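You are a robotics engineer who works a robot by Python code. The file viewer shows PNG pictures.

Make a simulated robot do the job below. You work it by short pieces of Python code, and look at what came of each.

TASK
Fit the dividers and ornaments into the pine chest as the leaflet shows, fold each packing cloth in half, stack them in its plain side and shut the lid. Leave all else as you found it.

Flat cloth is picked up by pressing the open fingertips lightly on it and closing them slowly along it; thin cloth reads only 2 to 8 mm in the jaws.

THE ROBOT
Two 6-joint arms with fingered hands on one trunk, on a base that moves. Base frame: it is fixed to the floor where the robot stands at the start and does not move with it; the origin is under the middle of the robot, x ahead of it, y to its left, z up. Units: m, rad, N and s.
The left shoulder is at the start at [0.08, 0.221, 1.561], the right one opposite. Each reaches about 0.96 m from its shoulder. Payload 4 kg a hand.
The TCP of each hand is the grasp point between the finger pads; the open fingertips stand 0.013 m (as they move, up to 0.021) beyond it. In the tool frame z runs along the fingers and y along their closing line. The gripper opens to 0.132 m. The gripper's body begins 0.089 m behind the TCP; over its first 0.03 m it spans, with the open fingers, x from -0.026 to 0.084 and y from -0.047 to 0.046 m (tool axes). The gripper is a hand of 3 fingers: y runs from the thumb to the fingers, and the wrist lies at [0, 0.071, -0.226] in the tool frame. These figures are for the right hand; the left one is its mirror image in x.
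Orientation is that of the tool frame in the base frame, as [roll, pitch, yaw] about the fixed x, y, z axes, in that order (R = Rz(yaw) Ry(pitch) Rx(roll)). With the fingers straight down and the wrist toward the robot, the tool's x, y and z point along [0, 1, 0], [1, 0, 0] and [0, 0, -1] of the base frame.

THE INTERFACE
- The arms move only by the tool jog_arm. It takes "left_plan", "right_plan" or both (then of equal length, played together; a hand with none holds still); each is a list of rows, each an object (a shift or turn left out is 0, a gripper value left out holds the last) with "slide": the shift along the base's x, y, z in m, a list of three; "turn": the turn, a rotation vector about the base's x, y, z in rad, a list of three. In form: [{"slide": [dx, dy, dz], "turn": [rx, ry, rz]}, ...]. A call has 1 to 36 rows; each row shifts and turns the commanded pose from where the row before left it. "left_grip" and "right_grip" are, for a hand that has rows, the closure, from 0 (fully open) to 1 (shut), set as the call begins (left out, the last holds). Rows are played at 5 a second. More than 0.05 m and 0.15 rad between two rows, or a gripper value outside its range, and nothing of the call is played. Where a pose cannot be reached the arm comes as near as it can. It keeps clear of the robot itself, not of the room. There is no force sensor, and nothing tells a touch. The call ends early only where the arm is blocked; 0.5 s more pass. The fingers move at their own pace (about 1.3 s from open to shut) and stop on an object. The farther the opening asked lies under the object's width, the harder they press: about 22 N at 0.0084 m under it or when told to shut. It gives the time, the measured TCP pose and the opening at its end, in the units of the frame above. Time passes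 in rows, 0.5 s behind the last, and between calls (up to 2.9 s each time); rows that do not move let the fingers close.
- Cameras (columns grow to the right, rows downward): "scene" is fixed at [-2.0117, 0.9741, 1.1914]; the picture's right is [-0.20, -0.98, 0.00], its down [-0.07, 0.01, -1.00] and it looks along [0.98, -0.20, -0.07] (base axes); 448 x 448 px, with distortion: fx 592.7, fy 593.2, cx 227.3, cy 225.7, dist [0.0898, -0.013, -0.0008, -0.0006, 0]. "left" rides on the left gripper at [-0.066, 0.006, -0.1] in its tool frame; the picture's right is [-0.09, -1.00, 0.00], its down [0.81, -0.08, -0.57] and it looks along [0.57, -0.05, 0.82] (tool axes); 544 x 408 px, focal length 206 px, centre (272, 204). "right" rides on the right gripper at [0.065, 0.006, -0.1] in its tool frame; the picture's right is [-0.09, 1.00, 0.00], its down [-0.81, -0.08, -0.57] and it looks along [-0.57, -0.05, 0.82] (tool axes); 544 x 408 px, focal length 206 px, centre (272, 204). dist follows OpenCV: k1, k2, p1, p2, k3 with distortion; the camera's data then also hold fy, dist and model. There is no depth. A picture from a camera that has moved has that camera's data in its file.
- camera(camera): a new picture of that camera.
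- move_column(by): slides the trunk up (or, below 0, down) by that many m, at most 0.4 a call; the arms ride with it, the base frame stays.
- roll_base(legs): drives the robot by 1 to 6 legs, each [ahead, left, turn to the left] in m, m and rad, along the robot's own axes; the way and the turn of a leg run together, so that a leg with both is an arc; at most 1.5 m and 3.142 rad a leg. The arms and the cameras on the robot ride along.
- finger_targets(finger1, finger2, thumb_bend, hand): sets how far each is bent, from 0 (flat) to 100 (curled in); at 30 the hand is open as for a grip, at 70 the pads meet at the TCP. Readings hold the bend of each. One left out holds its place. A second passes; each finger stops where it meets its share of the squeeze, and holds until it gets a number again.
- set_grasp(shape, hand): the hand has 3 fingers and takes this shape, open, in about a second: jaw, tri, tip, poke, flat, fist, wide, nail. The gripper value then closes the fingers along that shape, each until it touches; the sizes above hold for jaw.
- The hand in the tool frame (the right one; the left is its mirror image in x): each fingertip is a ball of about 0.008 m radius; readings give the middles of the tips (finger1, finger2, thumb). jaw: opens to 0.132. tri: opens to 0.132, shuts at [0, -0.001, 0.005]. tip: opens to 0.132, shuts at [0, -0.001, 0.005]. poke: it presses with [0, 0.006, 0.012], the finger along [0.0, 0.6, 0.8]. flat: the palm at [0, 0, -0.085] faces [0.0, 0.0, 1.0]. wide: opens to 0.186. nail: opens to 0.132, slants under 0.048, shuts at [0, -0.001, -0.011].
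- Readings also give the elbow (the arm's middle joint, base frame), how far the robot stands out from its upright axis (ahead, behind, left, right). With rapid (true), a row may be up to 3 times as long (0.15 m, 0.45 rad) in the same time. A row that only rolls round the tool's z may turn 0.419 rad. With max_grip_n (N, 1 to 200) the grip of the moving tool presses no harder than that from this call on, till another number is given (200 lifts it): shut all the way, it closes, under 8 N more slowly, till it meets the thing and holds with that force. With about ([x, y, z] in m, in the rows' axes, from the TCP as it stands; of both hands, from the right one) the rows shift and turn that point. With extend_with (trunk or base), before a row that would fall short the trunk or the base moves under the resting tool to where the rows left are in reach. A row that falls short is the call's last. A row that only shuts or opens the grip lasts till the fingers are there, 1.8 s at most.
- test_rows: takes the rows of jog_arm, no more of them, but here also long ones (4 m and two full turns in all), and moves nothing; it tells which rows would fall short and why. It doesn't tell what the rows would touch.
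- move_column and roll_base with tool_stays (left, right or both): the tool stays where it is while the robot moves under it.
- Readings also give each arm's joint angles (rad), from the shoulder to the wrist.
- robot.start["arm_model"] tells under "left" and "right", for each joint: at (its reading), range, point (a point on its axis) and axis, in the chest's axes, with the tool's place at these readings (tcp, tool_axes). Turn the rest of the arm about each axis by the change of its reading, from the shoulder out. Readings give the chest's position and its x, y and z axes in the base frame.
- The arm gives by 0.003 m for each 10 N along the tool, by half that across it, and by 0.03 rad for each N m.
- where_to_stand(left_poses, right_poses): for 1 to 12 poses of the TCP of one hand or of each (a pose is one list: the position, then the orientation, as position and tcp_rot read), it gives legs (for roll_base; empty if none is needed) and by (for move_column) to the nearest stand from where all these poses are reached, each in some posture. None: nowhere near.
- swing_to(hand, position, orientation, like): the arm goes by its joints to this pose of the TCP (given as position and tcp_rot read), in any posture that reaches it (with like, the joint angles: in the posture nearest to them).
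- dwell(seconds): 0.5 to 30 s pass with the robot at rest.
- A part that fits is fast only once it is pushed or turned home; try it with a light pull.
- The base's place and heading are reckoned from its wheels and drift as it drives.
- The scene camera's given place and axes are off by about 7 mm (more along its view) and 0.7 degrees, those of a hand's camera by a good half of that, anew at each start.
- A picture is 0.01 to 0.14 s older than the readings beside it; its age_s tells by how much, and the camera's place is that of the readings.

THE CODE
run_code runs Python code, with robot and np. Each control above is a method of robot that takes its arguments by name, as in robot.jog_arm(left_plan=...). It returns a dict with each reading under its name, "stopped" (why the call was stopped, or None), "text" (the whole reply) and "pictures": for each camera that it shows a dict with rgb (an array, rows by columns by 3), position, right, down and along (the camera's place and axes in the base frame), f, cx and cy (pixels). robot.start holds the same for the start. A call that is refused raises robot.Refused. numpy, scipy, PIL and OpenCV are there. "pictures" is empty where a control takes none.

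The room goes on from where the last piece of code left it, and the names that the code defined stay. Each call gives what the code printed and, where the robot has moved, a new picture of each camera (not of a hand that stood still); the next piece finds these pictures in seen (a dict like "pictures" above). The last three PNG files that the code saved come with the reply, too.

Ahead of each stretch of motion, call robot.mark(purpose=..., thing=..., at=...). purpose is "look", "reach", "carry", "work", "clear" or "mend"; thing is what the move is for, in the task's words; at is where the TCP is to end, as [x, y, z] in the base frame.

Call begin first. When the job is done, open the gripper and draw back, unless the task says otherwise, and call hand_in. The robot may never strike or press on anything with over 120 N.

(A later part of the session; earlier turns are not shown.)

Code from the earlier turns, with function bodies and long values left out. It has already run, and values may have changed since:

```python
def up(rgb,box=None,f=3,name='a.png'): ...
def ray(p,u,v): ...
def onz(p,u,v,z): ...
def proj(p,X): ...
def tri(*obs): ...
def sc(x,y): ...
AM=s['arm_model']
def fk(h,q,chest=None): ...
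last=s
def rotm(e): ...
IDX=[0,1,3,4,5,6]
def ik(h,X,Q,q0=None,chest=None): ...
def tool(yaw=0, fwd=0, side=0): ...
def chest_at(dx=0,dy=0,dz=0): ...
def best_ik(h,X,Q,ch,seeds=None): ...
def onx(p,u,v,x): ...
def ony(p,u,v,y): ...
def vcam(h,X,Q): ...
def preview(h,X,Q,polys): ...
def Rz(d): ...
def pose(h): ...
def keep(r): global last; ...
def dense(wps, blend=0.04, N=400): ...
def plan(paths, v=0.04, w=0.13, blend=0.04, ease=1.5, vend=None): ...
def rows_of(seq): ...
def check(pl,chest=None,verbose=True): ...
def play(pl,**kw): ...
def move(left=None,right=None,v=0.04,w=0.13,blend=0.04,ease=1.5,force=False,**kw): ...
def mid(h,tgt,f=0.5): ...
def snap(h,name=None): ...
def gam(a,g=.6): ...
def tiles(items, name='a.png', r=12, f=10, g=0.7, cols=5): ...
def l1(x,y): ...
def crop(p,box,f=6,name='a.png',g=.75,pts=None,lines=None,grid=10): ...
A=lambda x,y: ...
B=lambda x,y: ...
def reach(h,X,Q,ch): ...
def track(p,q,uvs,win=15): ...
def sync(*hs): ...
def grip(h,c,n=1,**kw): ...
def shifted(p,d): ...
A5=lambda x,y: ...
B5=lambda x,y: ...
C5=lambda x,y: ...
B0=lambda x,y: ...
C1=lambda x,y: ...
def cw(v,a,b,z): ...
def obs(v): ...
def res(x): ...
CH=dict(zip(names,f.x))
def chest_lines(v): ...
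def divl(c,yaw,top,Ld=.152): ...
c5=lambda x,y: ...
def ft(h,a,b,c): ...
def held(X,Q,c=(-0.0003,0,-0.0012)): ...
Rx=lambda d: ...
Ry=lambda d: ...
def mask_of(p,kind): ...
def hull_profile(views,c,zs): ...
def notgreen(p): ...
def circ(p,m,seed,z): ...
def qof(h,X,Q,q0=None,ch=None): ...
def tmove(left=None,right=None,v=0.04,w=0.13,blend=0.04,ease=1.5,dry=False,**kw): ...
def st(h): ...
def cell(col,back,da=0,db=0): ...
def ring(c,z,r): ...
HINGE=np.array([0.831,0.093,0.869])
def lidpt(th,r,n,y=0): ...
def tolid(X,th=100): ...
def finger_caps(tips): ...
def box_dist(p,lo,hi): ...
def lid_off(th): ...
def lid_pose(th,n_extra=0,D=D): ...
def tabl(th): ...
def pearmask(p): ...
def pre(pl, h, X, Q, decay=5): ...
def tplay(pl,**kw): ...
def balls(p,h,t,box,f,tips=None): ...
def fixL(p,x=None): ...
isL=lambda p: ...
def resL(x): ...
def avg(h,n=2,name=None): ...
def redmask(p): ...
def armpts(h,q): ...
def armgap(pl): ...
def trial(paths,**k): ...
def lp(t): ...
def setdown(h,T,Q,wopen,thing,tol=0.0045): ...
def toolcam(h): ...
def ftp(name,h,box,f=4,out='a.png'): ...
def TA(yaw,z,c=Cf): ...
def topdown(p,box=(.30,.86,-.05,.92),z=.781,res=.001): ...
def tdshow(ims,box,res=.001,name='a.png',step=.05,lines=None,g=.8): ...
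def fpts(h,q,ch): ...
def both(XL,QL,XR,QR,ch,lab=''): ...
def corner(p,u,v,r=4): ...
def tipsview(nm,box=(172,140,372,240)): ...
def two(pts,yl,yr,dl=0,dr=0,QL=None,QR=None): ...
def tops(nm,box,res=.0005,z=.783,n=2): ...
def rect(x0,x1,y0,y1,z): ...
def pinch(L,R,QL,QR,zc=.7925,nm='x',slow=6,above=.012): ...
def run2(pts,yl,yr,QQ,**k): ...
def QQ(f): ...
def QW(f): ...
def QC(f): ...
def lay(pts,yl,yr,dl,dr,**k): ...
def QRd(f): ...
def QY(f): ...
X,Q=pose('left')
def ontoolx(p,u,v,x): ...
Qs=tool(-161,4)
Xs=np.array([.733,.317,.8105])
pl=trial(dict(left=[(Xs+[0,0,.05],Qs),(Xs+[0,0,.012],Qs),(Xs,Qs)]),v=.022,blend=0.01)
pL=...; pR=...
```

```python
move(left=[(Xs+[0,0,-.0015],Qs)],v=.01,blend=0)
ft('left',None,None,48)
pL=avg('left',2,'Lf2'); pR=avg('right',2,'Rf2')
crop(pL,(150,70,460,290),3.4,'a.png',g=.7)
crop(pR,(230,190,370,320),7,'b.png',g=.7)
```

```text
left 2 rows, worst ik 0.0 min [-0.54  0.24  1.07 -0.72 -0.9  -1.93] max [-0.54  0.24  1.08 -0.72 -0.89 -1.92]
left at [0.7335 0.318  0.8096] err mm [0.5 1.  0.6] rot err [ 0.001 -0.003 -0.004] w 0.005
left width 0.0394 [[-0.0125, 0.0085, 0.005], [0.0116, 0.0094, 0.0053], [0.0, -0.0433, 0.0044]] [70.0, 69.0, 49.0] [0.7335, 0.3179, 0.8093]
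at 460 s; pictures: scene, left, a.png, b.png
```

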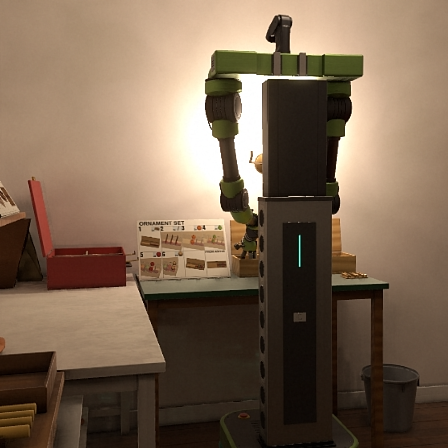

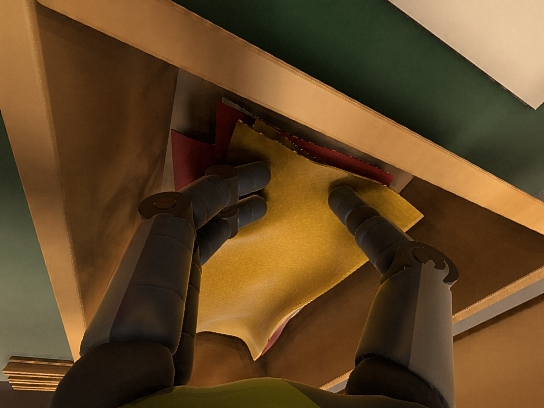

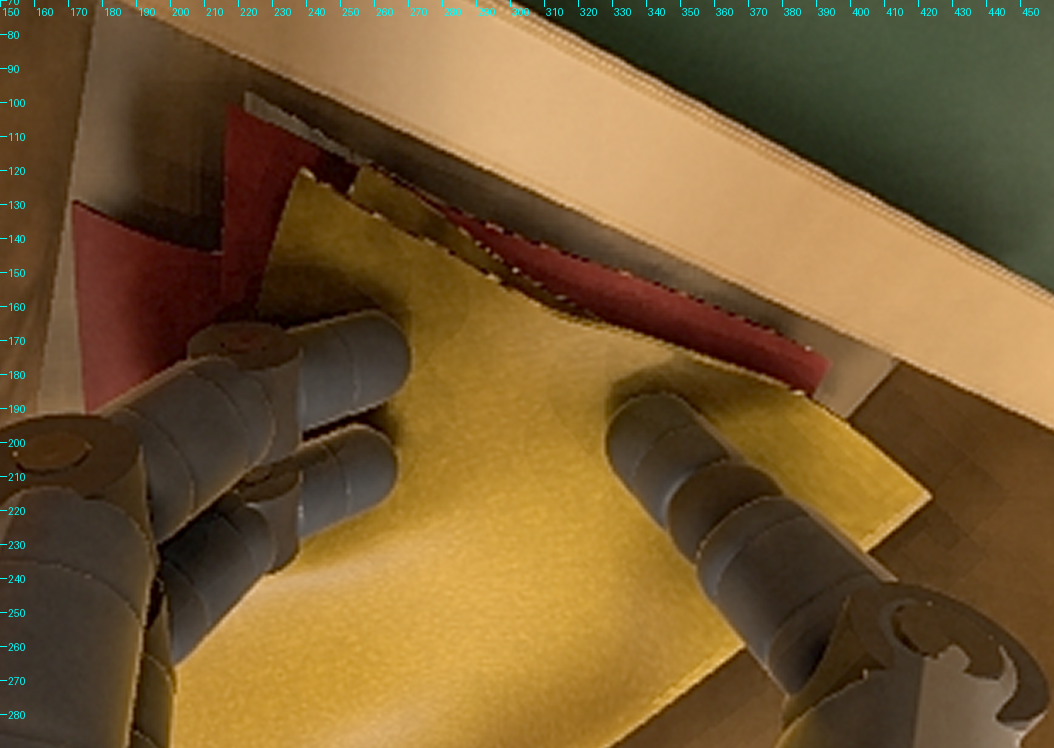

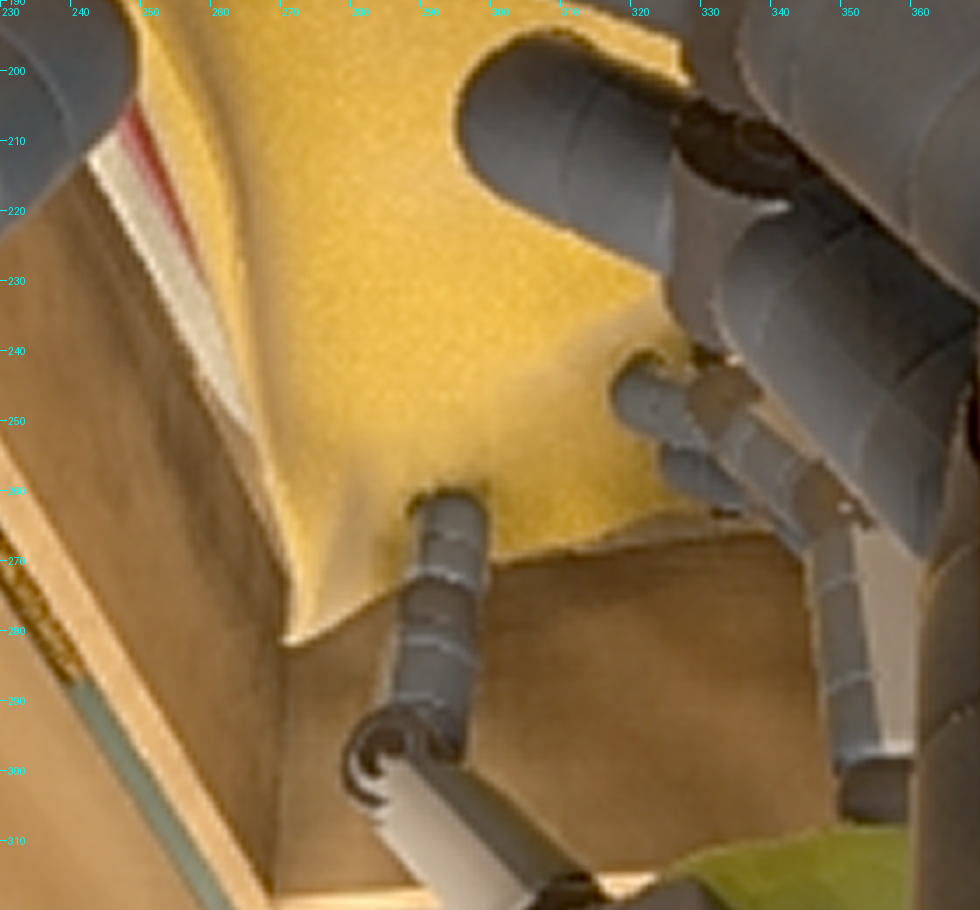

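```python
Xu=np.array([.731,.313,.905])
pl=trial(dict(left=[(Xs+[0,0,.012],Qs),(Xu,Qs)]),v=.03,blend=0.005)
if pl:
    robot.mark(purpose='clear',thing='yellow packing cloth',at=Xu.tolist())
    play(pl)
    pL=avg('left',3,'Lf3'); pR=avg('right',3,'Rf3')
    crop(pL,(150,10,470,340),3,'a.png',g=.7)
    crop(pR,(150,60,420,340),3.6,'b.png',g=.7)
```

```text
left 5 rows, worst ik 0.0 min [-0.55  0.19  1.07 -0.72 -1.14 -2.14] max [-0.54  0.25  1.44 -0.61 -0.89 -1.92]
in reach
left at [0.7316 0.3144 0.9047] err mm [ 0.6  1.4 -0.3] rot err [-0.    -0.003 -0.004] w 0.0409
at 462 s; pictures: scene, left, a.png, b.png
```

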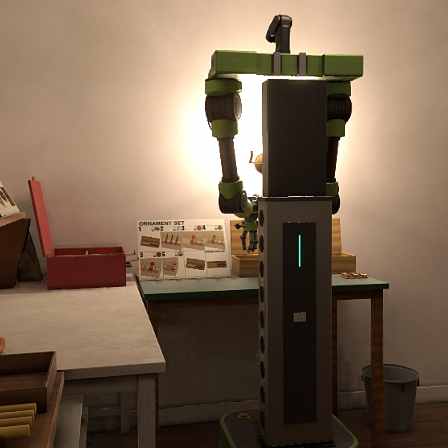

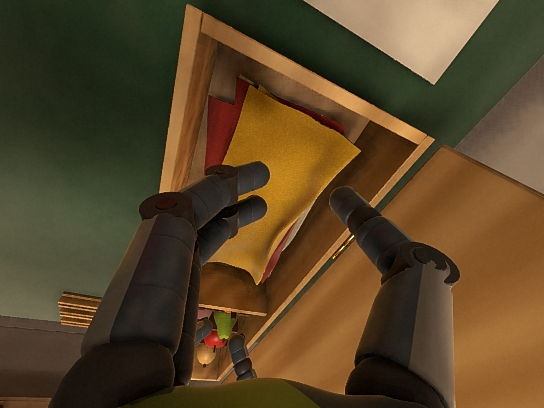

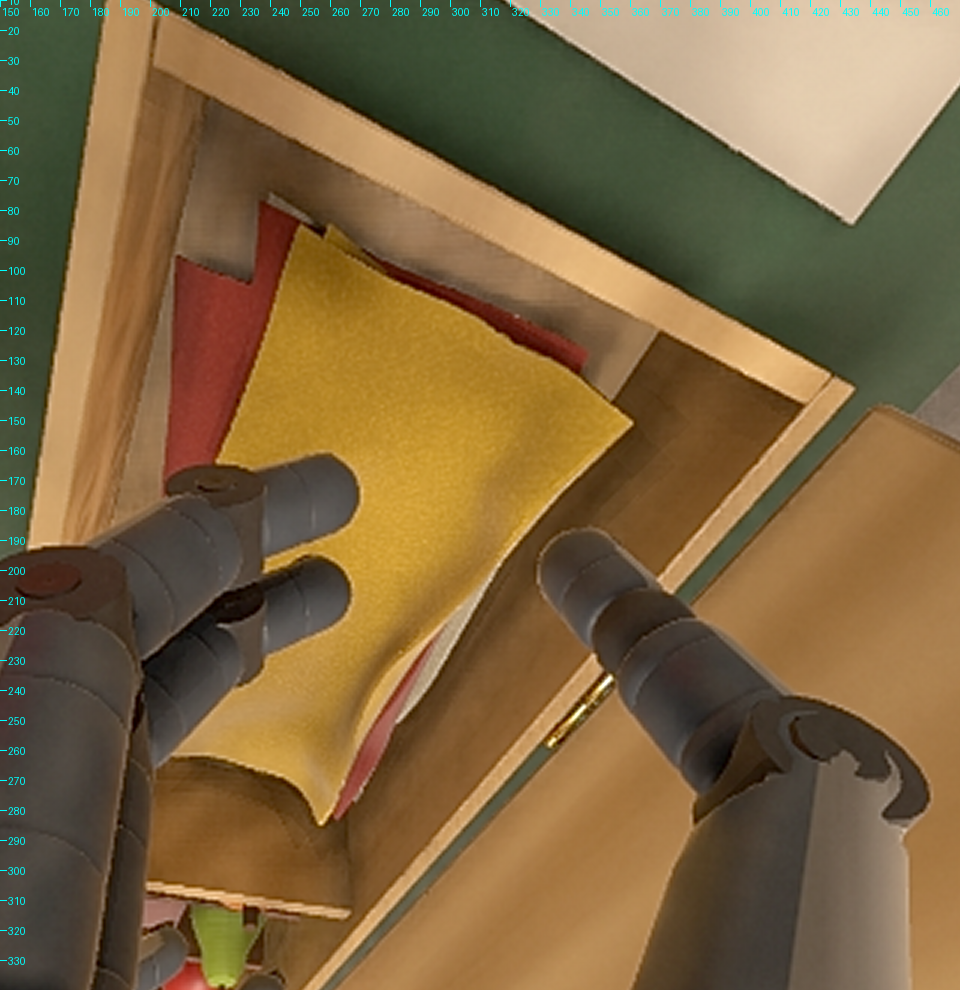

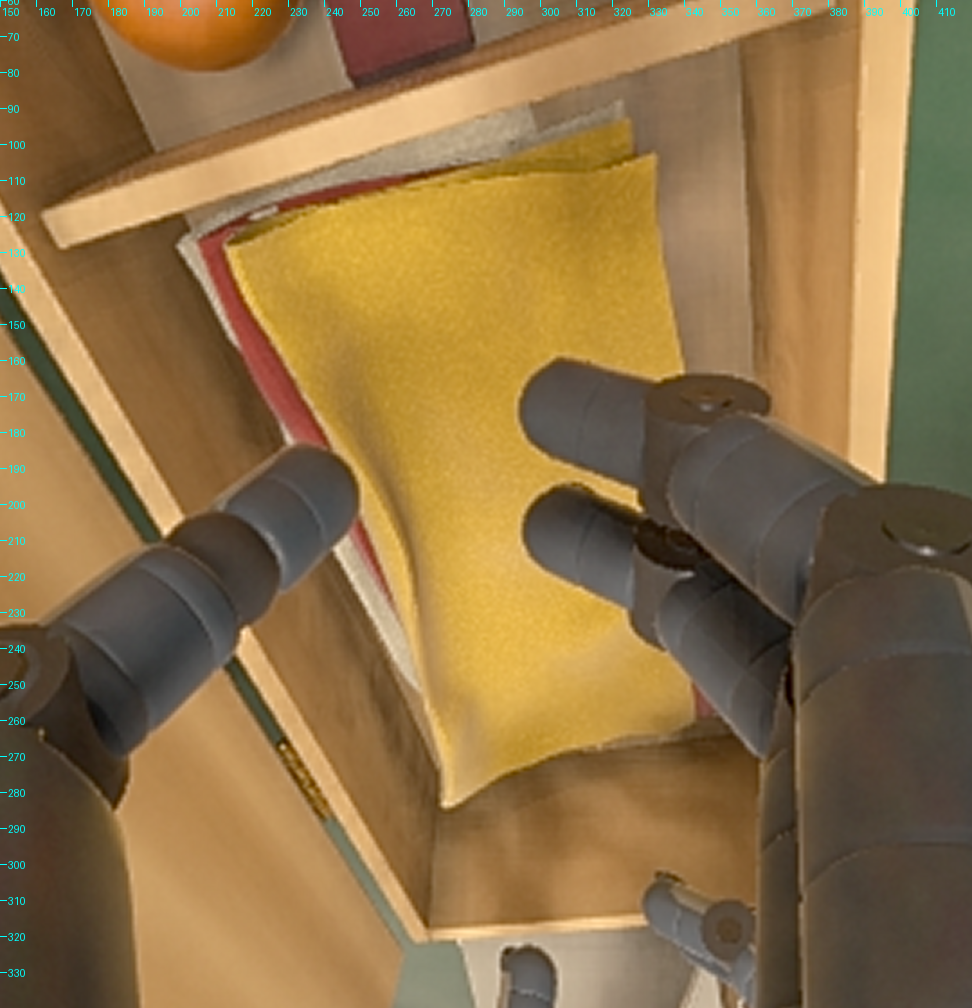

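```python
for nm,a,b in [('fold corner L',(361,151),(273.5,284)),('fold corner R',(256.5,285),(212.5,127.5)),('near corner L',(249,84),(343,260)),('red fold R',(262,283),(205,127)),('inner back-left rim',(428,134.5),(269,318))]:
    print(nm,tri((pL,*a),(pR,*b)))
print(CH,HINGE)
```

```text
fold corner L (array([0.8131, 0.3481, 0.8277]), [[-1.0, -0.4], [-0.5, 0.4]])
fold corner R (array([0.8063, 0.1069, 0.8199]), [[0.6, 0.3], [0.9, -0.4]])
near corner L (array([0.7011, 0.3537, 0.7925]), [[0.2, 0.1], [0.1, -0.0]])
red fold R (array([0.816 , 0.1058, 0.8137]), [[0.5, 0.3], [0.8, -0.4]])
inner back-left rim (array([0.8278, 0.3828, 0.8625]), [[-2.5, -1.0], [-0.8, 0.9]])
{'x0': np.float64(0.6700004533134505), 'y0': np.float64(-0.18906603159618252), 'yaw': np.float64(0.015296119680800344), 'W': np.float64(0.15495103721122847), 'Ly': np.float64(0.27107726068534244), 'zf': np.float64(0.7902105665425387), 'zr': np.float64(0.8667944616680074), 'ra': np.float64(0.06303577742896817), 'rb': np.float64(0.09274360879249295), 'zt': np.float64(0.8133752724337672), 's3': np.float64(0.06606409793076948), 's2': np.float64(0.1357733916728088), 's1': np.float64(0.2050953401874074), 'm': np.float64(0.006383735403838598), 'zp': np.float64(0.857089601548929), 't': np.float64(0.008258170559550597)} [0.831 0.093 0.869]
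at 462 s; pictures: none, as the robot has not moved
```

```python
OFF=np.array([.005,.004,0])
def lidpath(off=OFF):
    P=[(np.array([.765,.04,1.04]),tool(0,35,35)),(np.array([.81,.055,1.085]),tool(0,34,38)),(np.array([.843,.07,1.088]),tool(0,33,40))]
    P+=[lp(t) for t in range(100,-1,-10)]
    return [(X+off,Q) for X,Q in P]
for lab,ch in [('here',chest_at(.184,.301,-.055)),('here up',chest_at(.184,.301,0)),('here up2',chest_at(.184,.301,.06)),('old',chest_at(.234,.166,0))]:
    print(lab); q=np.array([0,0,0,1.7,0,-1.5,0.])
    for X,Q in lidpath():
        q,e=ik('right',X,Q,q,ch); print('  ',X.round(3),q[IDX].round(2),round(e,4))
print(np.array(AM['right']['range'])[IDX])
```

```text
here
   [0.77  0.044 1.04 ] [ 0.34  0.17  1.64  0.63 -1.92 -0.14] 0.0506
   [0.815 0.059 1.085] [ 0.29  0.3   1.55  0.71 -1.92 -0.05] 0.062
   [0.848 0.074 1.088] [ 0.26  0.42  1.4   0.74 -1.92 -0.04] 0.0525
   [0.866 0.087 1.038] [ 0.25  0.49  1.21  0.69 -1.92 -0.11] 0.0154
   [0.839 0.087 1.042] [ 0.26  0.38  1.37  0.71 -1.92 -0.08] 0.0247
   [0.81  0.087 1.042] [ 0.27  0.28  1.51  0.72 -1.92 -0.06] 0.0303
   [0.78  0.087 1.041] [ 0.27  0.16  1.69  0.68 -1.92 -0.04] 0.0234
   [0.751 0.087 1.034] [ 0.28  0.06  1.82  0.63 -1.92 -0.04] 0.0111
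   [0.724 0.089 1.019] [ 0.25 -0.06  1.94  0.52 -1.85 -0.06] 0.0
   [0.7   0.09  0.998] [ 0.21 -0.19  2.01  0.41 -1.67 -0.09] 0.0
   [0.681 0.092 0.973] [ 0.14 -0.31  2.02  0.3  -1.45 -0.09] 0.0
   [0.666 0.094 0.946] [ 0.05 -0.39  1.97  0.18 -1.21 -0.05] 0.0
   [0.657 0.094 0.915] [ 0.02 -0.43  1.88  0.14 -1.   -0.04] 0.0
   [0.653 0.095 0.884] [-0.01 -0.43  1.75  0.1  -0.8  -0.01] 0.0
here up
   [0.77  0.044 1.04 ] [ 0.36  0.2   1.5   0.59 -1.92 -0.22] 0.0203
   [0.815 0.059 1.085] [ 0.31  0.32  1.42  0.67 -1.92 -0.14] 0.0332
   [0.848 0.074 1.088] [ 0.28  0.44  1.26  0.69 -1.92 -0.13] 0.023
   [0.866 0.087 1.038] [ 0.25  0.5   1.07  0.66 -1.85 -0.2 ] 0.0
   [0.839 0.087 1.042] [ 0.27  0.4   1.23  0.67 -1.9  -0.17] 0.0
   [0.81  0.087 1.042] [ 0.28  0.3   1.37  0.68 -1.92 -0.15] 0.0008
   [0.78  0.087 1.041] [ 0.28  0.18  1.55  0.64 -1.9  -0.13] 0.0
   [0.751 0.087 1.034] [ 0.28  0.06  1.69  0.6  -1.84 -0.14] 0.0
   [0.724 0.089 1.019] [ 0.25 -0.08  1.8   0.51 -1.71 -0.15] 0.0
   [0.7   0.09  0.998] [ 0.21 -0.2   1.86  0.41 -1.53 -0.16] 0.0
   [0.681 0.092 0.973] [ 0.14 -0.3   1.85  0.31 -1.3  -0.14] 0.0
   [0.666 0.094 0.946] [ 0.05 -0.36  1.79  0.19 -1.06 -0.09] 0.0
   [0.657 0.094 0.915] [ 0.02 -0.38  1.68  0.16 -0.85 -0.07] 0.0
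   [0.653 0.095 0.884] [-0.01 -0.37  1.53  0.12 -0.64 -0.04] 0.0
here up2
   [0.77  0.044 1.04 ] [ 0.37  0.23  1.33  0.55 -1.85 -0.31] 0.0
   [0.815 0.059 1.085] [ 0.32  0.35  1.27  0.62 -1.91 -0.23] 0.0
   [0.848 0.074 1.088] [ 0.29  0.46  1.11  0.65 -1.87 -0.23] 0.0
   [0.866 0.087 1.038] [ 0.25  0.55  0.8   0.63 -1.68 -0.33] 0.0
   [0.839 0.087 1.042] [ 0.27  0.43  1.01  0.64 -1.74 -0.29] 0.0
   [0.81  0.087 1.042] [ 0.28  0.32  1.17  0.65 -1.78 -0.27] 0.0
   [0.78  0.087 1.041] [ 0.29  0.18  1.37  0.62 -1.76 -0.24] 0.0
   [0.751 0.087 1.034] [ 0.28  0.06  1.51  0.58 -1.7  -0.23] 0.0
   [0.724 0.089 1.019] [ 0.25 -0.07  1.62  0.5  -1.55 -0.23] 0.0
   [0.7   0.09  0.998] [ 0.21 -0.18  1.67  0.42 -1.37 -0.23] 0.0
   [0.681 0.092 0.973] [ 0.14 -0.27  1.65  0.33 -1.14 -0.2 ] 0.0
   [0.666 0.094 0.946] [ 0.05 -0.31  1.57  0.21 -0.89 -0.13] 0.0
   [0.657 0.094 0.915] [ 0.02 -0.31  1.43  0.19 -0.68 -0.12] 0.0
   [0.653 0.095 0.884] [-0.01 -0.27  1.24  0.16 -0.46 -0.09] 0.0
old
   [0.77  0.044 1.04 ] [ 0.08  0.01  1.78  0.63 -1.88  0.07] 0.0
   [0.815 0.059 1.085] [ 0.05  0.14  1.72  0.71 -1.92  0.15] 0.007
   [0.848 0.074 1.088] [ 0.04  0.25  1.59  0.74 -1.92  0.15] 0.0004
   [0.866 0.087 1.038] [ 0.01  0.29  1.39  0.71 -1.78  0.06] 0.0
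   [0.839 0.087 1.042] [ 0.01  0.2   1.52  0.71 -1.8   0.09] 0.0
   [0.81  0.087 1.042] [ 0.01  0.11  1.63  0.72 -1.8   0.11] 0.0
   [0.78  0.087 1.041] [-0.02 -0.    1.77  0.66 -1.74  0.14] 0.0
   [0.751 0.087 1.034] [-0.07 -0.11  1.87  0.59 -1.66  0.16] 0.0
   [0.724 0.089 1.019] [-0.16 -0.23  1.95  0.46 -1.51  0.21] 0.0
   [0.7   0.09  0.998] [-0.28 -0.32  1.96  0.31 -1.33  0.29] 0.0
   [0.681 0.092 0.973] [-0.43 -0.38  1.92  0.12 -1.16  0.44] 0.0
   [0.666 0.094 0.946] [-0.59 -0.4   1.82 -0.1  -1.02  0.65] 0.0
   [0.657 0.094 0.915] [-0.67 -0.39  1.69 -0.24 -0.88  0.82] 0.0
   [0.653 0.095 0.884] [-0.74 -0.36  1.52 -0.42 -0.76  1.01] 0.0
[[-1.8675  1.8675]
 [-1.1519  2.1642]
 [ 0.0349  2.5656]
 [-2.8623  2.8623]
 [-1.92    1.92  ]
 [-3.002   3.002 ]]
at 462 s; pictures: none, as the robot has not moved
```

```python
ch=chest_at(.184,.301,.025)
q=np.array([0,0,0,1.7,0,-1.5,0.])
AP=[(np.array([.72,.05,1.04]),tool(0,40,33)),(np.array([.77,.048,1.055]),tool(0,41,35)),(np.array([.815,.059,1.083]),tool(0,41,38)),(np.array([.848,.074,1.086]),tool(0,39,40))]
for X,Q in AP+[(lp(100)[0]+OFF+[0,-.002,.022],tool(0,35,40))]+[(lp(t)[0]+OFF,lp(t)[1]) for t in range(100,-1,-10)]:
    q,e=ik('right',X,Q,q,ch); print('  ',X.round(3),q[IDX].round(2),round(e,4))
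Lp=[([.67,.335,.915],tool(-148)),([.60,.39,.915],tool(-130)),([.55,.44,.905],tool(-115))]
Rp=[([.735,.115,.935],tool(120,14,8)),([.722,.08,.955],tool(60,30,22)),([.72,.05,.96],tool(0,40,33))]
pl=trial(dict(left=Lp,right=Rp),v=.035,w=.14,blend=.04)
print(armgap(pl) if pl else None)
```

```text
[0.72 0.05 1.04] [ 0.39  0.03  1.68  0.56 -1.9  -0.25] 0.0
   [0.77  0.048 1.055] [ 0.36  0.15  1.56  0.6  -1.88 -0.22] 0.0
   [0.815 0.059 1.083] [ 0.33  0.27  1.46  0.67 -1.88 -0.16] 0.0
   [0.848 0.074 1.086] [ 0.29  0.38  1.31  0.69 -1.86 -0.15] 0.0
   [0.866 0.085 1.06 ] [ 0.26  0.48  1.09  0.66 -1.82 -0.2 ] 0.0
   [0.866 0.087 1.038] [ 0.25  0.51  0.97  0.64 -1.79 -0.25] 0.0
   [0.839 0.087 1.042] [ 0.27  0.41  1.15  0.66 -1.83 -0.22] 0.0
   [0.81  0.087 1.042] [ 0.28  0.31  1.29  0.66 -1.87 -0.2 ] 0.0
   [0.78  0.087 1.041] [ 0.28  0.18  1.48  0.63 -1.84 -0.18] 0.0
   [0.751 0.087 1.034] [ 0.28  0.06  1.62  0.59 -1.78 -0.18] 0.0
   [0.724 0.089 1.019] [ 0.25 -0.08  1.73  0.5  -1.64 -0.18] 0.0
   [0.7   0.09  0.998] [ 0.21 -0.2   1.78  0.42 -1.46 -0.19] 0.0
   [0.681 0.092 0.973] [ 0.14 -0.29  1.77  0.32 -1.23 -0.17] 0.0
   [0.666 0.094 0.946] [ 0.05 -0.35  1.7   0.2  -0.99 -0.1 ] 0.0
   [0.657 0.094 0.915] [ 0.02 -0.36  1.58  0.17 -0.78 -0.09] 0.0
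   [0.653 0.095 0.884] [-0.01 -0.33  1.42  0.13 -0.57 -0.06] 0.0
left 25 rows, worst ik 0.0 min [-0.58 -0.23  1.44 -0.7  -1.71 -2.14] max [-0.52  0.19  1.91 -0.61 -1.14 -1.57]
right 25 rows, worst ik 0.0 min [-0.16 -0.    1.62 -0.58 -1.9  -2.73] max [ 0.39  0.06  1.81  0.56 -0.96 -0.26]
in reach
0.145
at 462 s; pictures: scene
```

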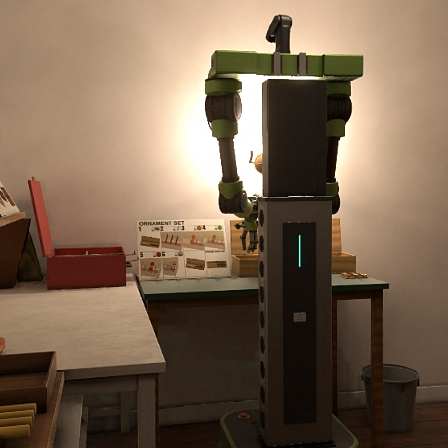

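```python
Rp=[([.735,.115,.935],tool(120,14,8)),([.722,.08,.955],tool(60,31,22)),([.72,.05,.96],tool(0,42,33))]
pl=trial(dict(left=Lp,right=Rp),v=.04,w=.145,blend=.04)
if pl:
    robot.mark(purpose='reach',thing='lid of the pine chest',at=[.866,.087,1.038])
    play(pl,left_grip=0,right_grip=.62)
    print(last['trunk travel left (down, up)'])
    r=keep(robot.move_column(by=0.078)); sync(); print(r['text'])
    pL=avg('left',2,'Lg0'); pR=avg('right',3,'Rg0')
    crop(pR,(0,0,544,408),2,'a.png',g=.7,lines=[[p+OFF for p in tabl(100)]],grid=50)
    crop(pL,(0,0,544,408),2,'b.png',g=.7,lines=[[p+OFF for p in tabl(100)]],grid=50)
```

```text
left 25 rows, worst ik 0.0 min [-0.58 -0.23  1.44 -0.7  -1.71 -2.14] max [-0.52  0.19  1.91 -0.61 -1.14 -1.57]
right 25 rows, worst ik 0.0 min [-0.16 -0.01  1.62 -0.58 -1.87 -2.73] max [ 0.4   0.06  1.82  0.57 -0.96 -0.26]
in reach
left at [0.5499 0.4419 0.9053] err mm [-0.1  1.9  0.3] rot err [ 0.001 -0.001  0.   ] w 0.1311
right at [0.7204 0.0515 0.961 ] err mm [0.4 1.5 1. ] rot err [ 0.001  0.    -0.001] w 0.0493
[-0.758, 0.082]
clock: 469.5
left_position: [0.5496, 0.4413, 0.9823]
left_tcp_rot: [-3.14, 0.0, -0.436]
left_grip_width: 0.1311
left_shape: jaw
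left_bend: [30.0, 30.0, 31.0]
left_fingertips: [[-0.0125, 0.0743, 0.0056], [0.0116, 0.0745, 0.0047], [-0.0001, -0.0747, 0.004]]
left_joint angles: [-0.527, -0.241, 0.0, 1.915, -0.705, -1.707, -1.569]
left_elbow: [0.221, 0.55, 1.211]
right_position: [0.7205, 0.0518, 1.0384]
right_tcp_rot: [2.409, -0.577, 1.572]
right_grip_width: 0.0493
right_shape: jaw
right_bend: [55.0, 55.0, 55.0]
right_fingertips: [[0.0119, 0.0328, 0.0058], [-0.0118, 0.0331, 0.0043], [0.0004, -0.0346, 0.0041]]
right_joint angles: [0.394, 0.005, 0.0, 1.707, 0.571, -1.866, -0.257]
right_elbow: [0.303, 0.067, 1.209]
trunk travel left (down, up): [-0.836, 0.004]
robot x, y, heading: [0.1837, 0.3014, -0.003]
stands out: [0.57, 0.29, 0.32, 0.43]
chest position: [0.1879, 0.3023, 1.5838]
chest axes: [[1.0, 0.001, -0.0012], [-0.001, 1.0, 0.0003], [0.0012, -0.0003, 1.0]]
at 469 s; pictures: scene, right, left, a.png, b.png
```

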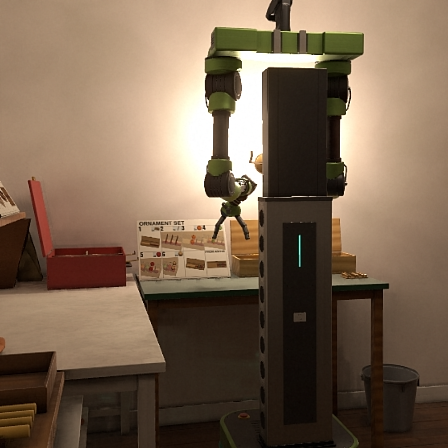

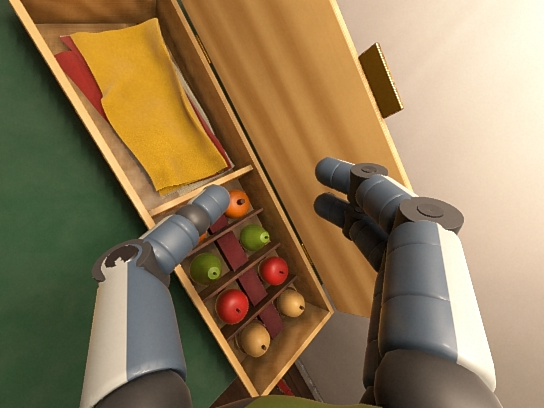

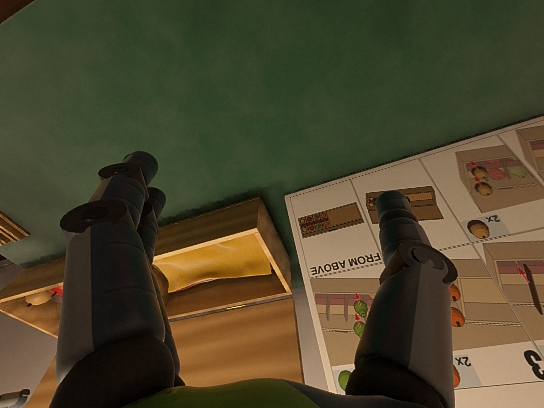

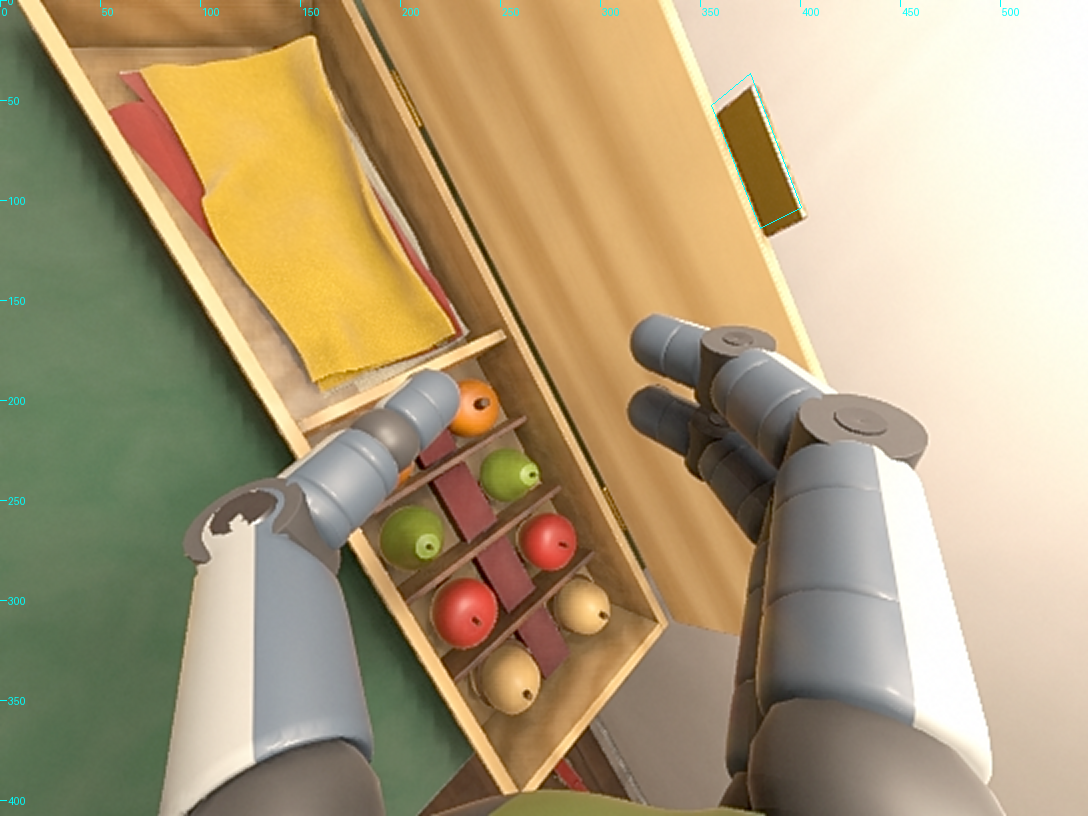

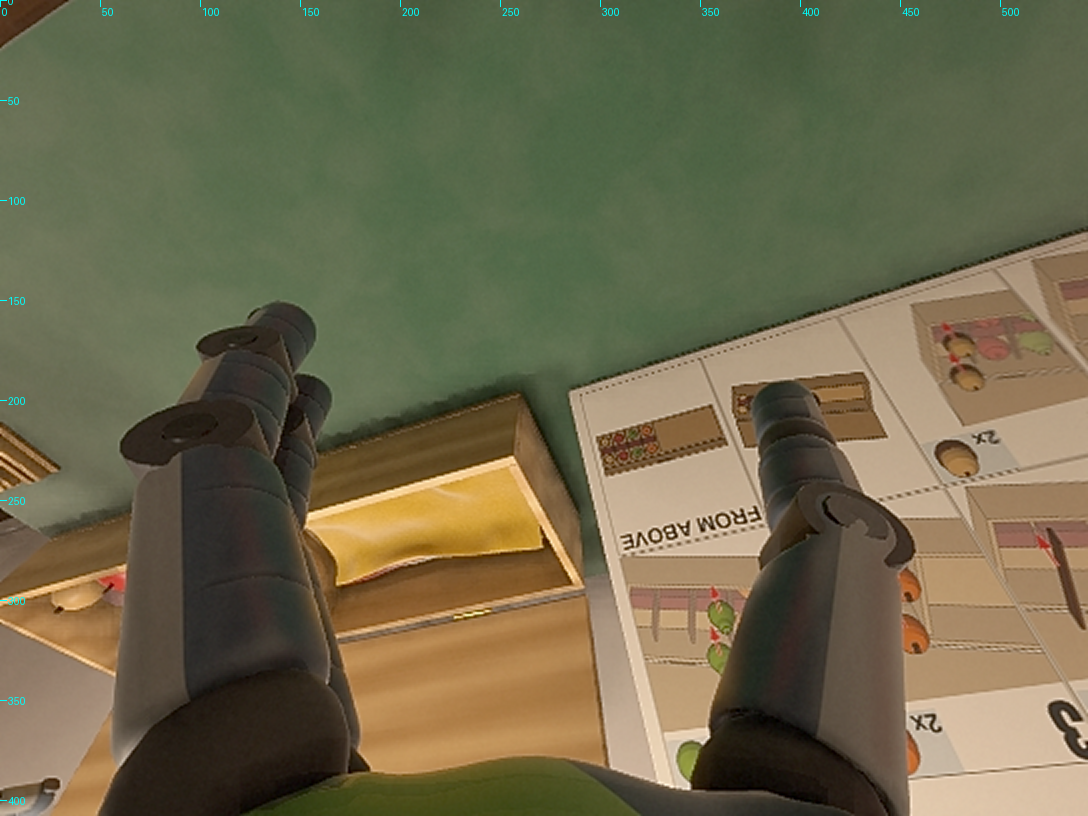

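```python
print(last['clock'], pose('right')[0], pose('left')[0])
pR=avg('right',3,'Rg0')
crop(pR,(335,25,425,130),9,'a.png',g=.9,lines=[[p+OFF for p in tabl(100)]])
crop(pR,(20,0,290,230),4,'b.png',g=.9)
crop(pR,(140,160,350,408),4,'c.png',g=.9,lines=[[np.array(p)+OFF for p in l] for l in chest_lines(CH)])
```

```text
469.5 [0.7205 0.0518 1.0384] [0.5496 0.4413 0.9823]
at 469 s; pictures: a.png, b.png, c.png
```

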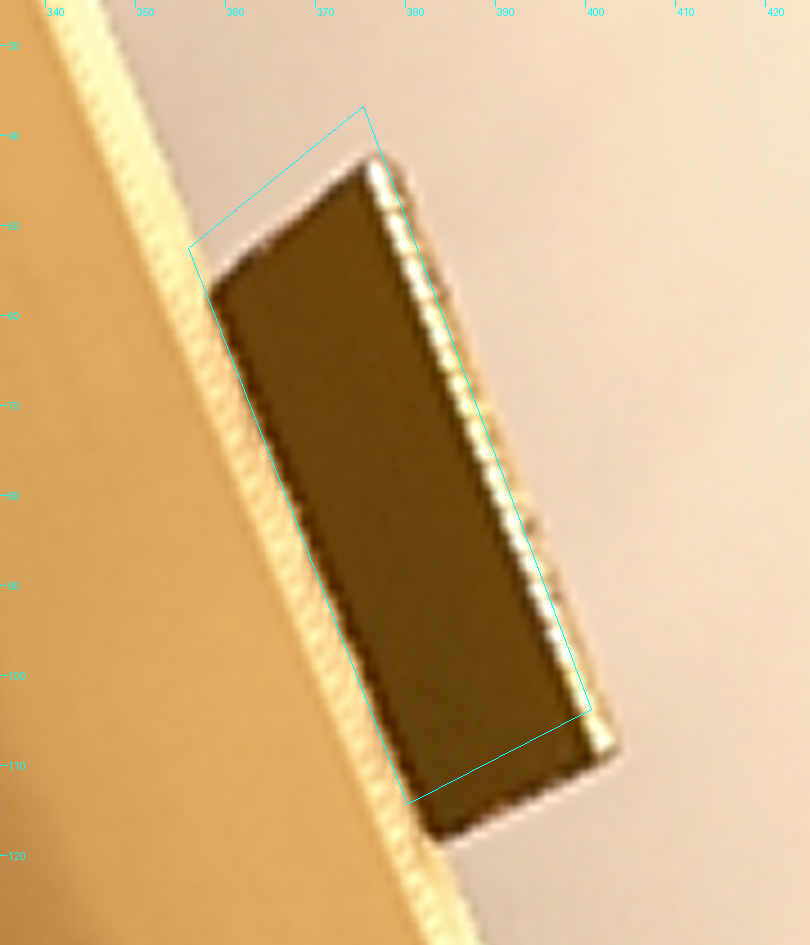

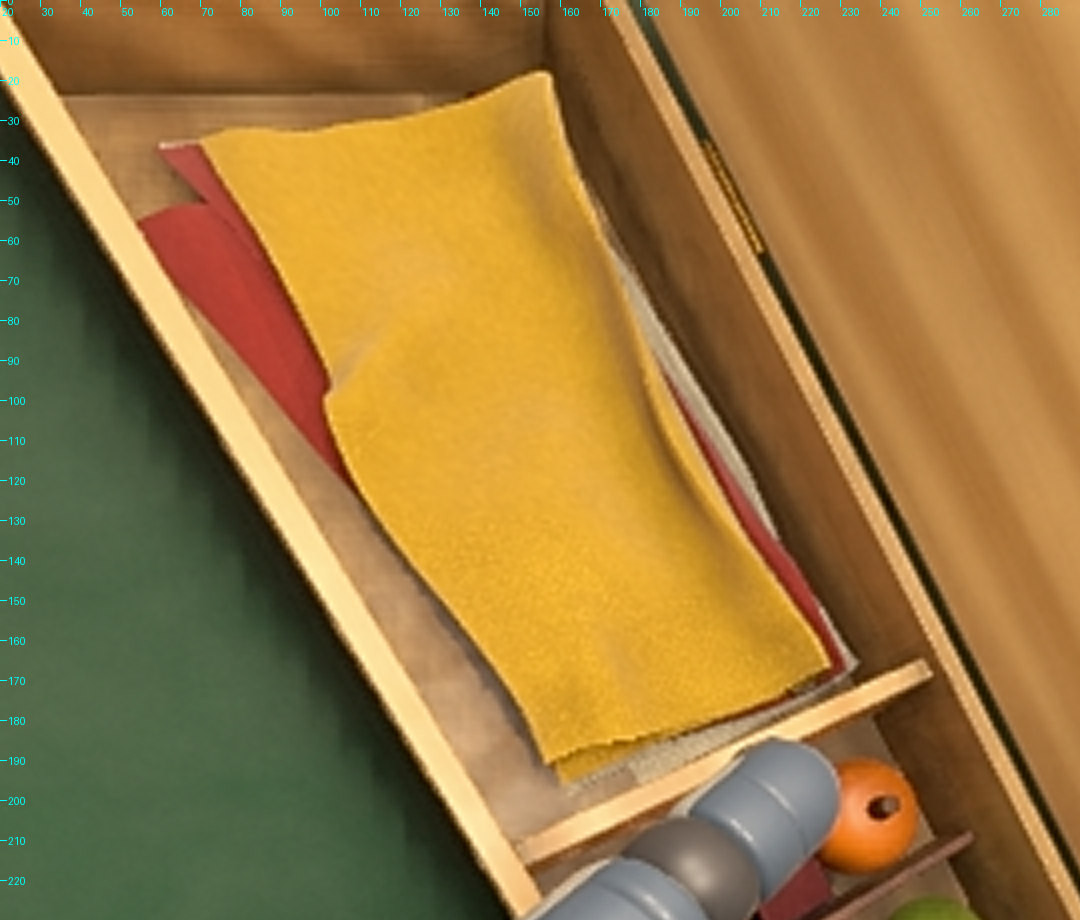

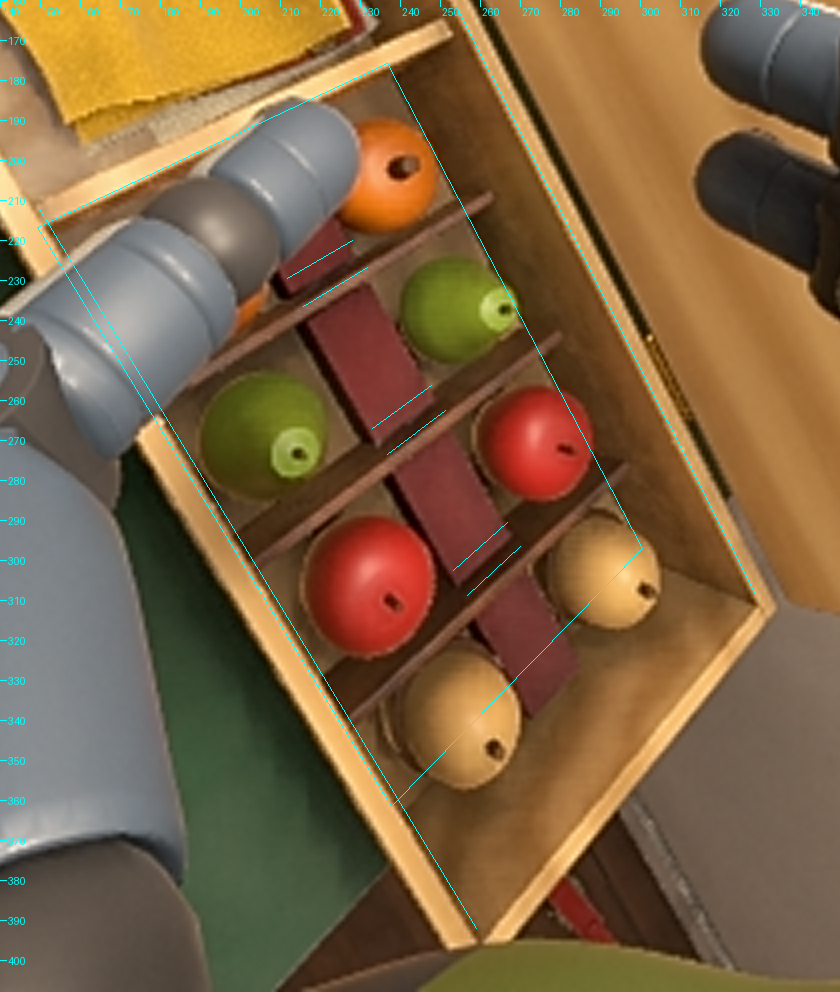

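```python
OFF=np.array([.005,0,0])
X100,Q100=lp(100); X100=X100+OFF
path=[([.77,.046,1.056],tool(0,42,35)),([.815,.056,1.081],tool(0,41,38)),([.848,.07,1.084],tool(0,39,40)),(X100+[0,-.002,.022],tool(0,35,40)),(X100,Q100)]
pl=trial(dict(right=path),v=[.035,.035,.025,.018,.012],w=.12,blend=.012)
if pl:
    robot.mark(purpose='reach',thing='lid of the pine chest',at=X100.round(3).tolist())
    play(pl)
    pR=avg('right',2,'Rg1')
    crop(pR,(170,70,400,300),4,'a.png',g=.9,lines=[[p+OFF for p in tabl(100)]])
```

```text
right 10 rows, worst ik 0.0 min [ 0.26  0.02  0.96  0.57 -1.88 -0.26] max [ 0.39  0.53  1.69  0.68 -1.79 -0.16]
in reach
right at [0.8665 0.0833 1.0379] err mm [ 0.5 -0.2  0.2] rot err [-0.003  0.     0.001] w 0.0493
at 472 s; pictures: scene, right, a.png
```

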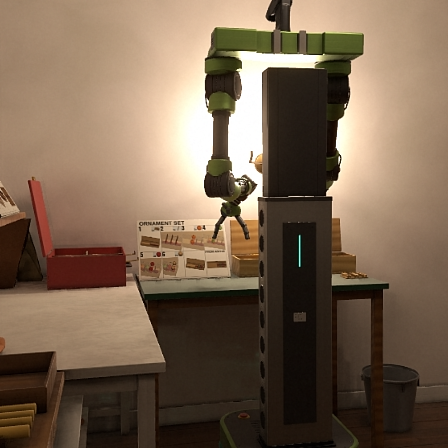

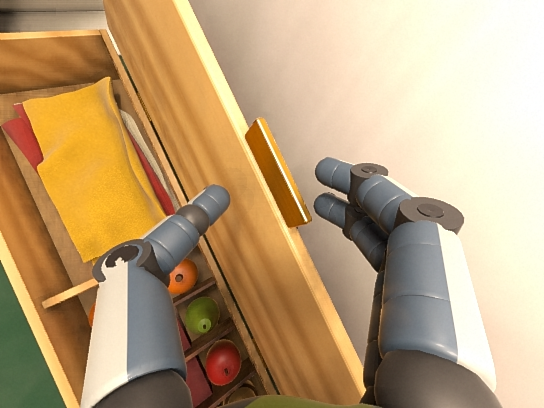

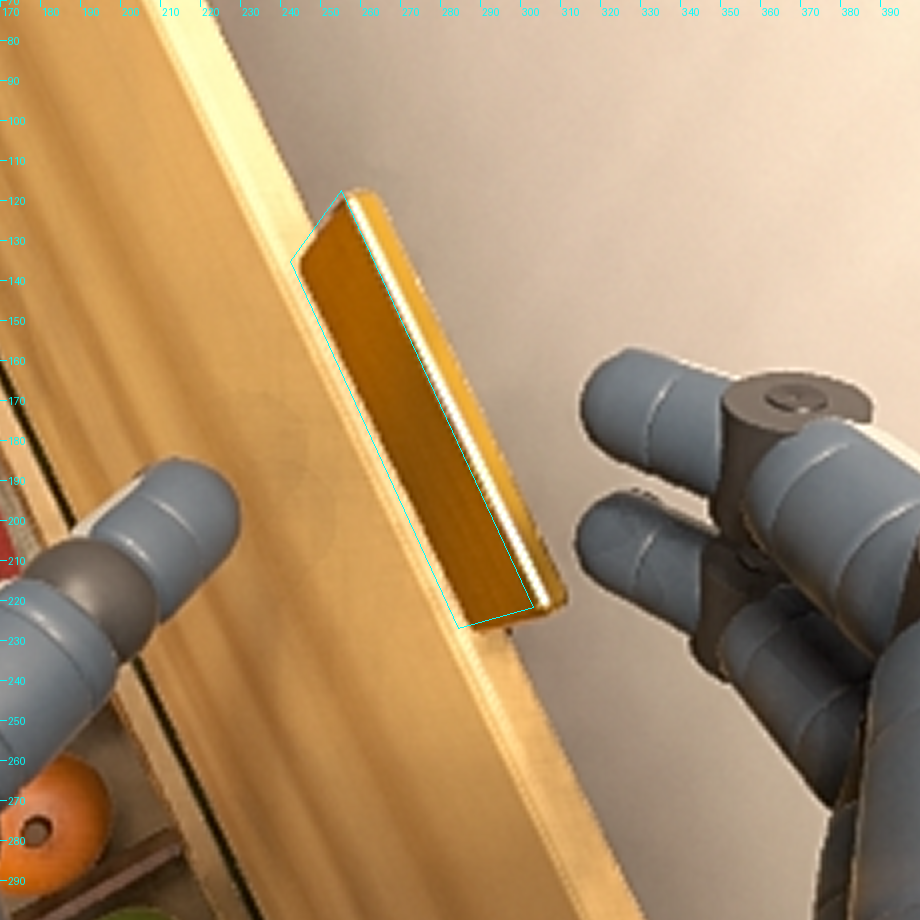

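```python
OFF=np.array([.006,0,0])
path=[(lp(t)[0]+OFF,lp(t)[1]) for t in range(95,4,-5)]
pl=trial(dict(right=path),v=.016,w=.12,blend=0)
if pl:
    robot.mark(purpose='work',thing='lid of the pine chest: shut it',at=(lp(0)[0]+OFF+[0,0,-.006]).round(3).tolist())
    play(pl,right_grip=1-.024/.1318)
    pR=avg('right',2,'Rg2'); pL=avg('left',2,'Lg2')
    crop(pR,(170,70,400,300),4,'a.png',g=.9,lines=[[p+OFF for p in tabl(5)]])
    crop(pL,(0,160,320,360),3.3,'b.png',g=.7)
```

```text
right 20 rows, worst ik 0.0 min [ 0.03 -0.35  0.97  0.17 -1.87 -0.26] max [ 0.3   0.52  1.79  0.66 -0.69 -0.11]
in reach
right at [0.6554 0.0905 0.8994] err mm [-0.2 -0.3 -0.3] rot err [0.    0.004 0.001] w 0.0243
at 476 s; pictures: scene, right, a.png, b.png
```

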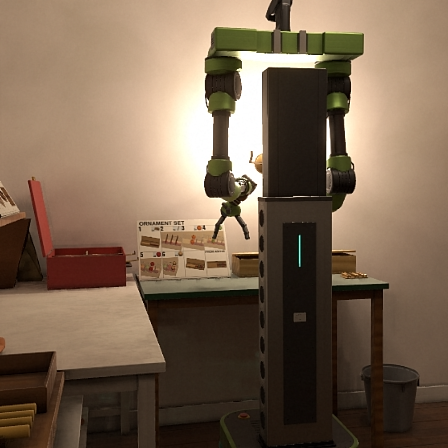

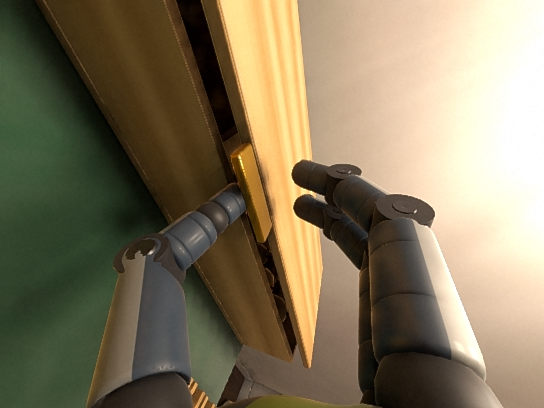

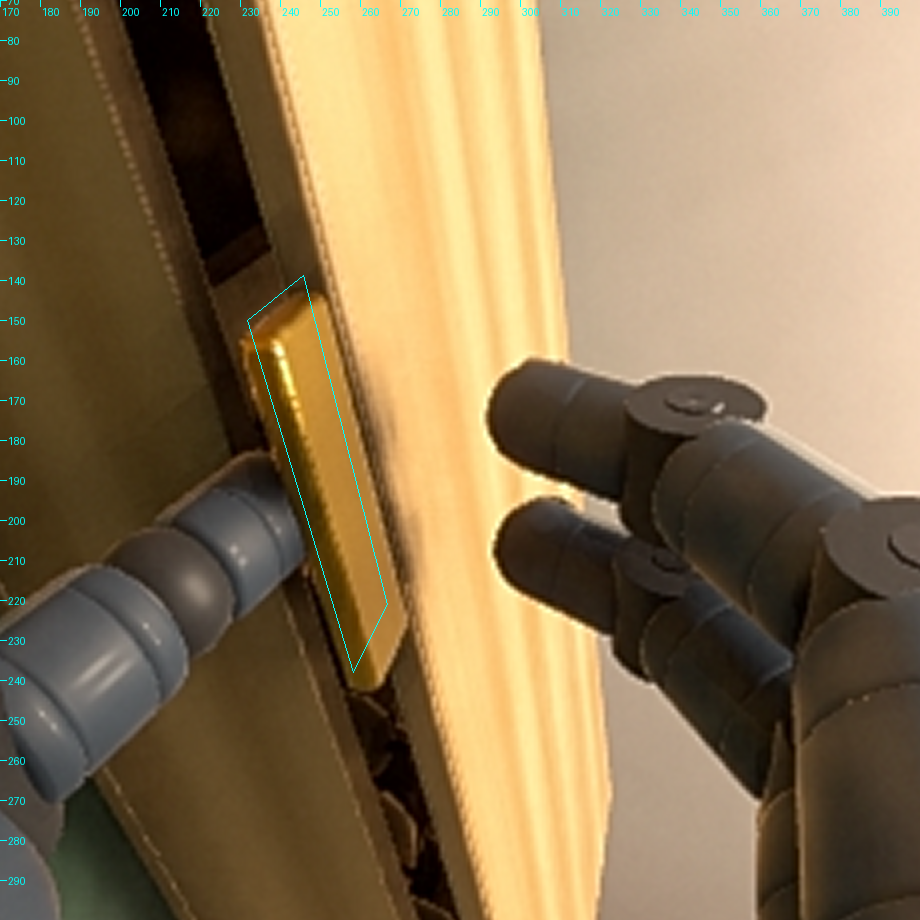

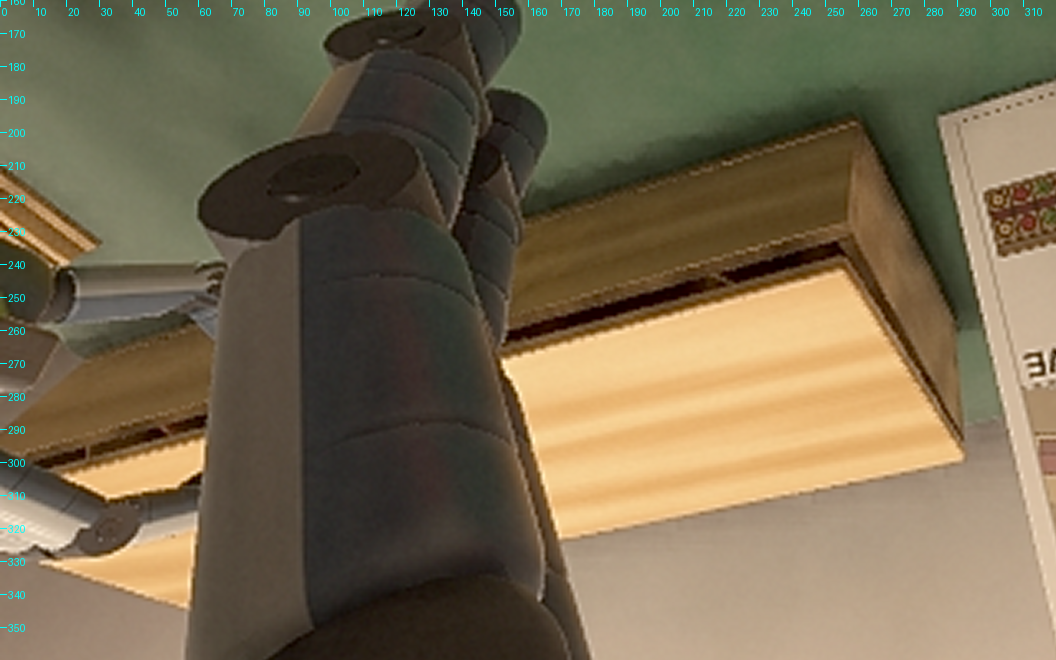

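```python
X0,Q0=lp(0); X0=X0+OFF+[0,0,-.006]
pl=trial(dict(right=[(X0,Q0)]),v=.007,blend=0)
if pl:
    play(pl)
    Xe=np.array([.55,.06,.975]); Qe=tool(0,55,5)
    robot.mark(purpose='clear',thing='lid of the pine chest',at=Xe.tolist())
    pl=trial(dict(right=[(X0+[-.032,0,0],Q0),(X0+[-.055,-.005,.025],tool(0,67,5))]),v=.022,blend=.01)
    if pl:
        play(pl)
        pl=trial(dict(right=[(Xe,Qe)]),v=.035,blend=0)
        if pl: play(pl,right_grip=0)
pR=avg('right',3,'Rg3'); pL=avg('left',3,'Lg3'); pS=avg('scene',3,'Sg3')
crop(pR,(0,0,544,408),2,'a.png',g=.9,grid=50)
crop(pL,(0,160,320,360),3.3,'b.png',g=.7)
crop(pS,(120,180,400,320),4,'c.png',g=.8)
```

```text
right 5 rows, worst ik 0.0 min [ 0.02 -0.34  1.4   0.16 -0.69 -0.11] max [ 0.03 -0.32  1.51  0.17 -0.56 -0.1 ]
in reach
right at [0.654  0.0908 0.8785] err mm [-0.4 -0.4  0.5] rot err [-0.     0.004 -0.004] w 0.0234
right 5 rows, worst ik 0.0 min [ 0.02 -0.48  1.39  0.16 -0.68 -0.14] max [ 0.06 -0.32  1.61  0.17 -0.55 -0.1 ]
in reach
right at [0.5989 0.0861 0.9033] err mm [-0.5 -0.1  0.3] rot err [-0.003  0.001 -0.002] w 0.0236
right 5 rows, worst ik 0.0 min [ 0.06 -0.61  1.61  0.16 -1.18 -0.29] max [ 0.26 -0.48  2.02  0.17 -0.68 -0.14]
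in reach
right at [0.5503 0.0601 0.9737] err mm [ 0.3  0.1 -1.3] rot err [-0.    -0.004 -0.003] w 0.1313
at 482 s; pictures: scene, right, a.png, b.png, c.png
```

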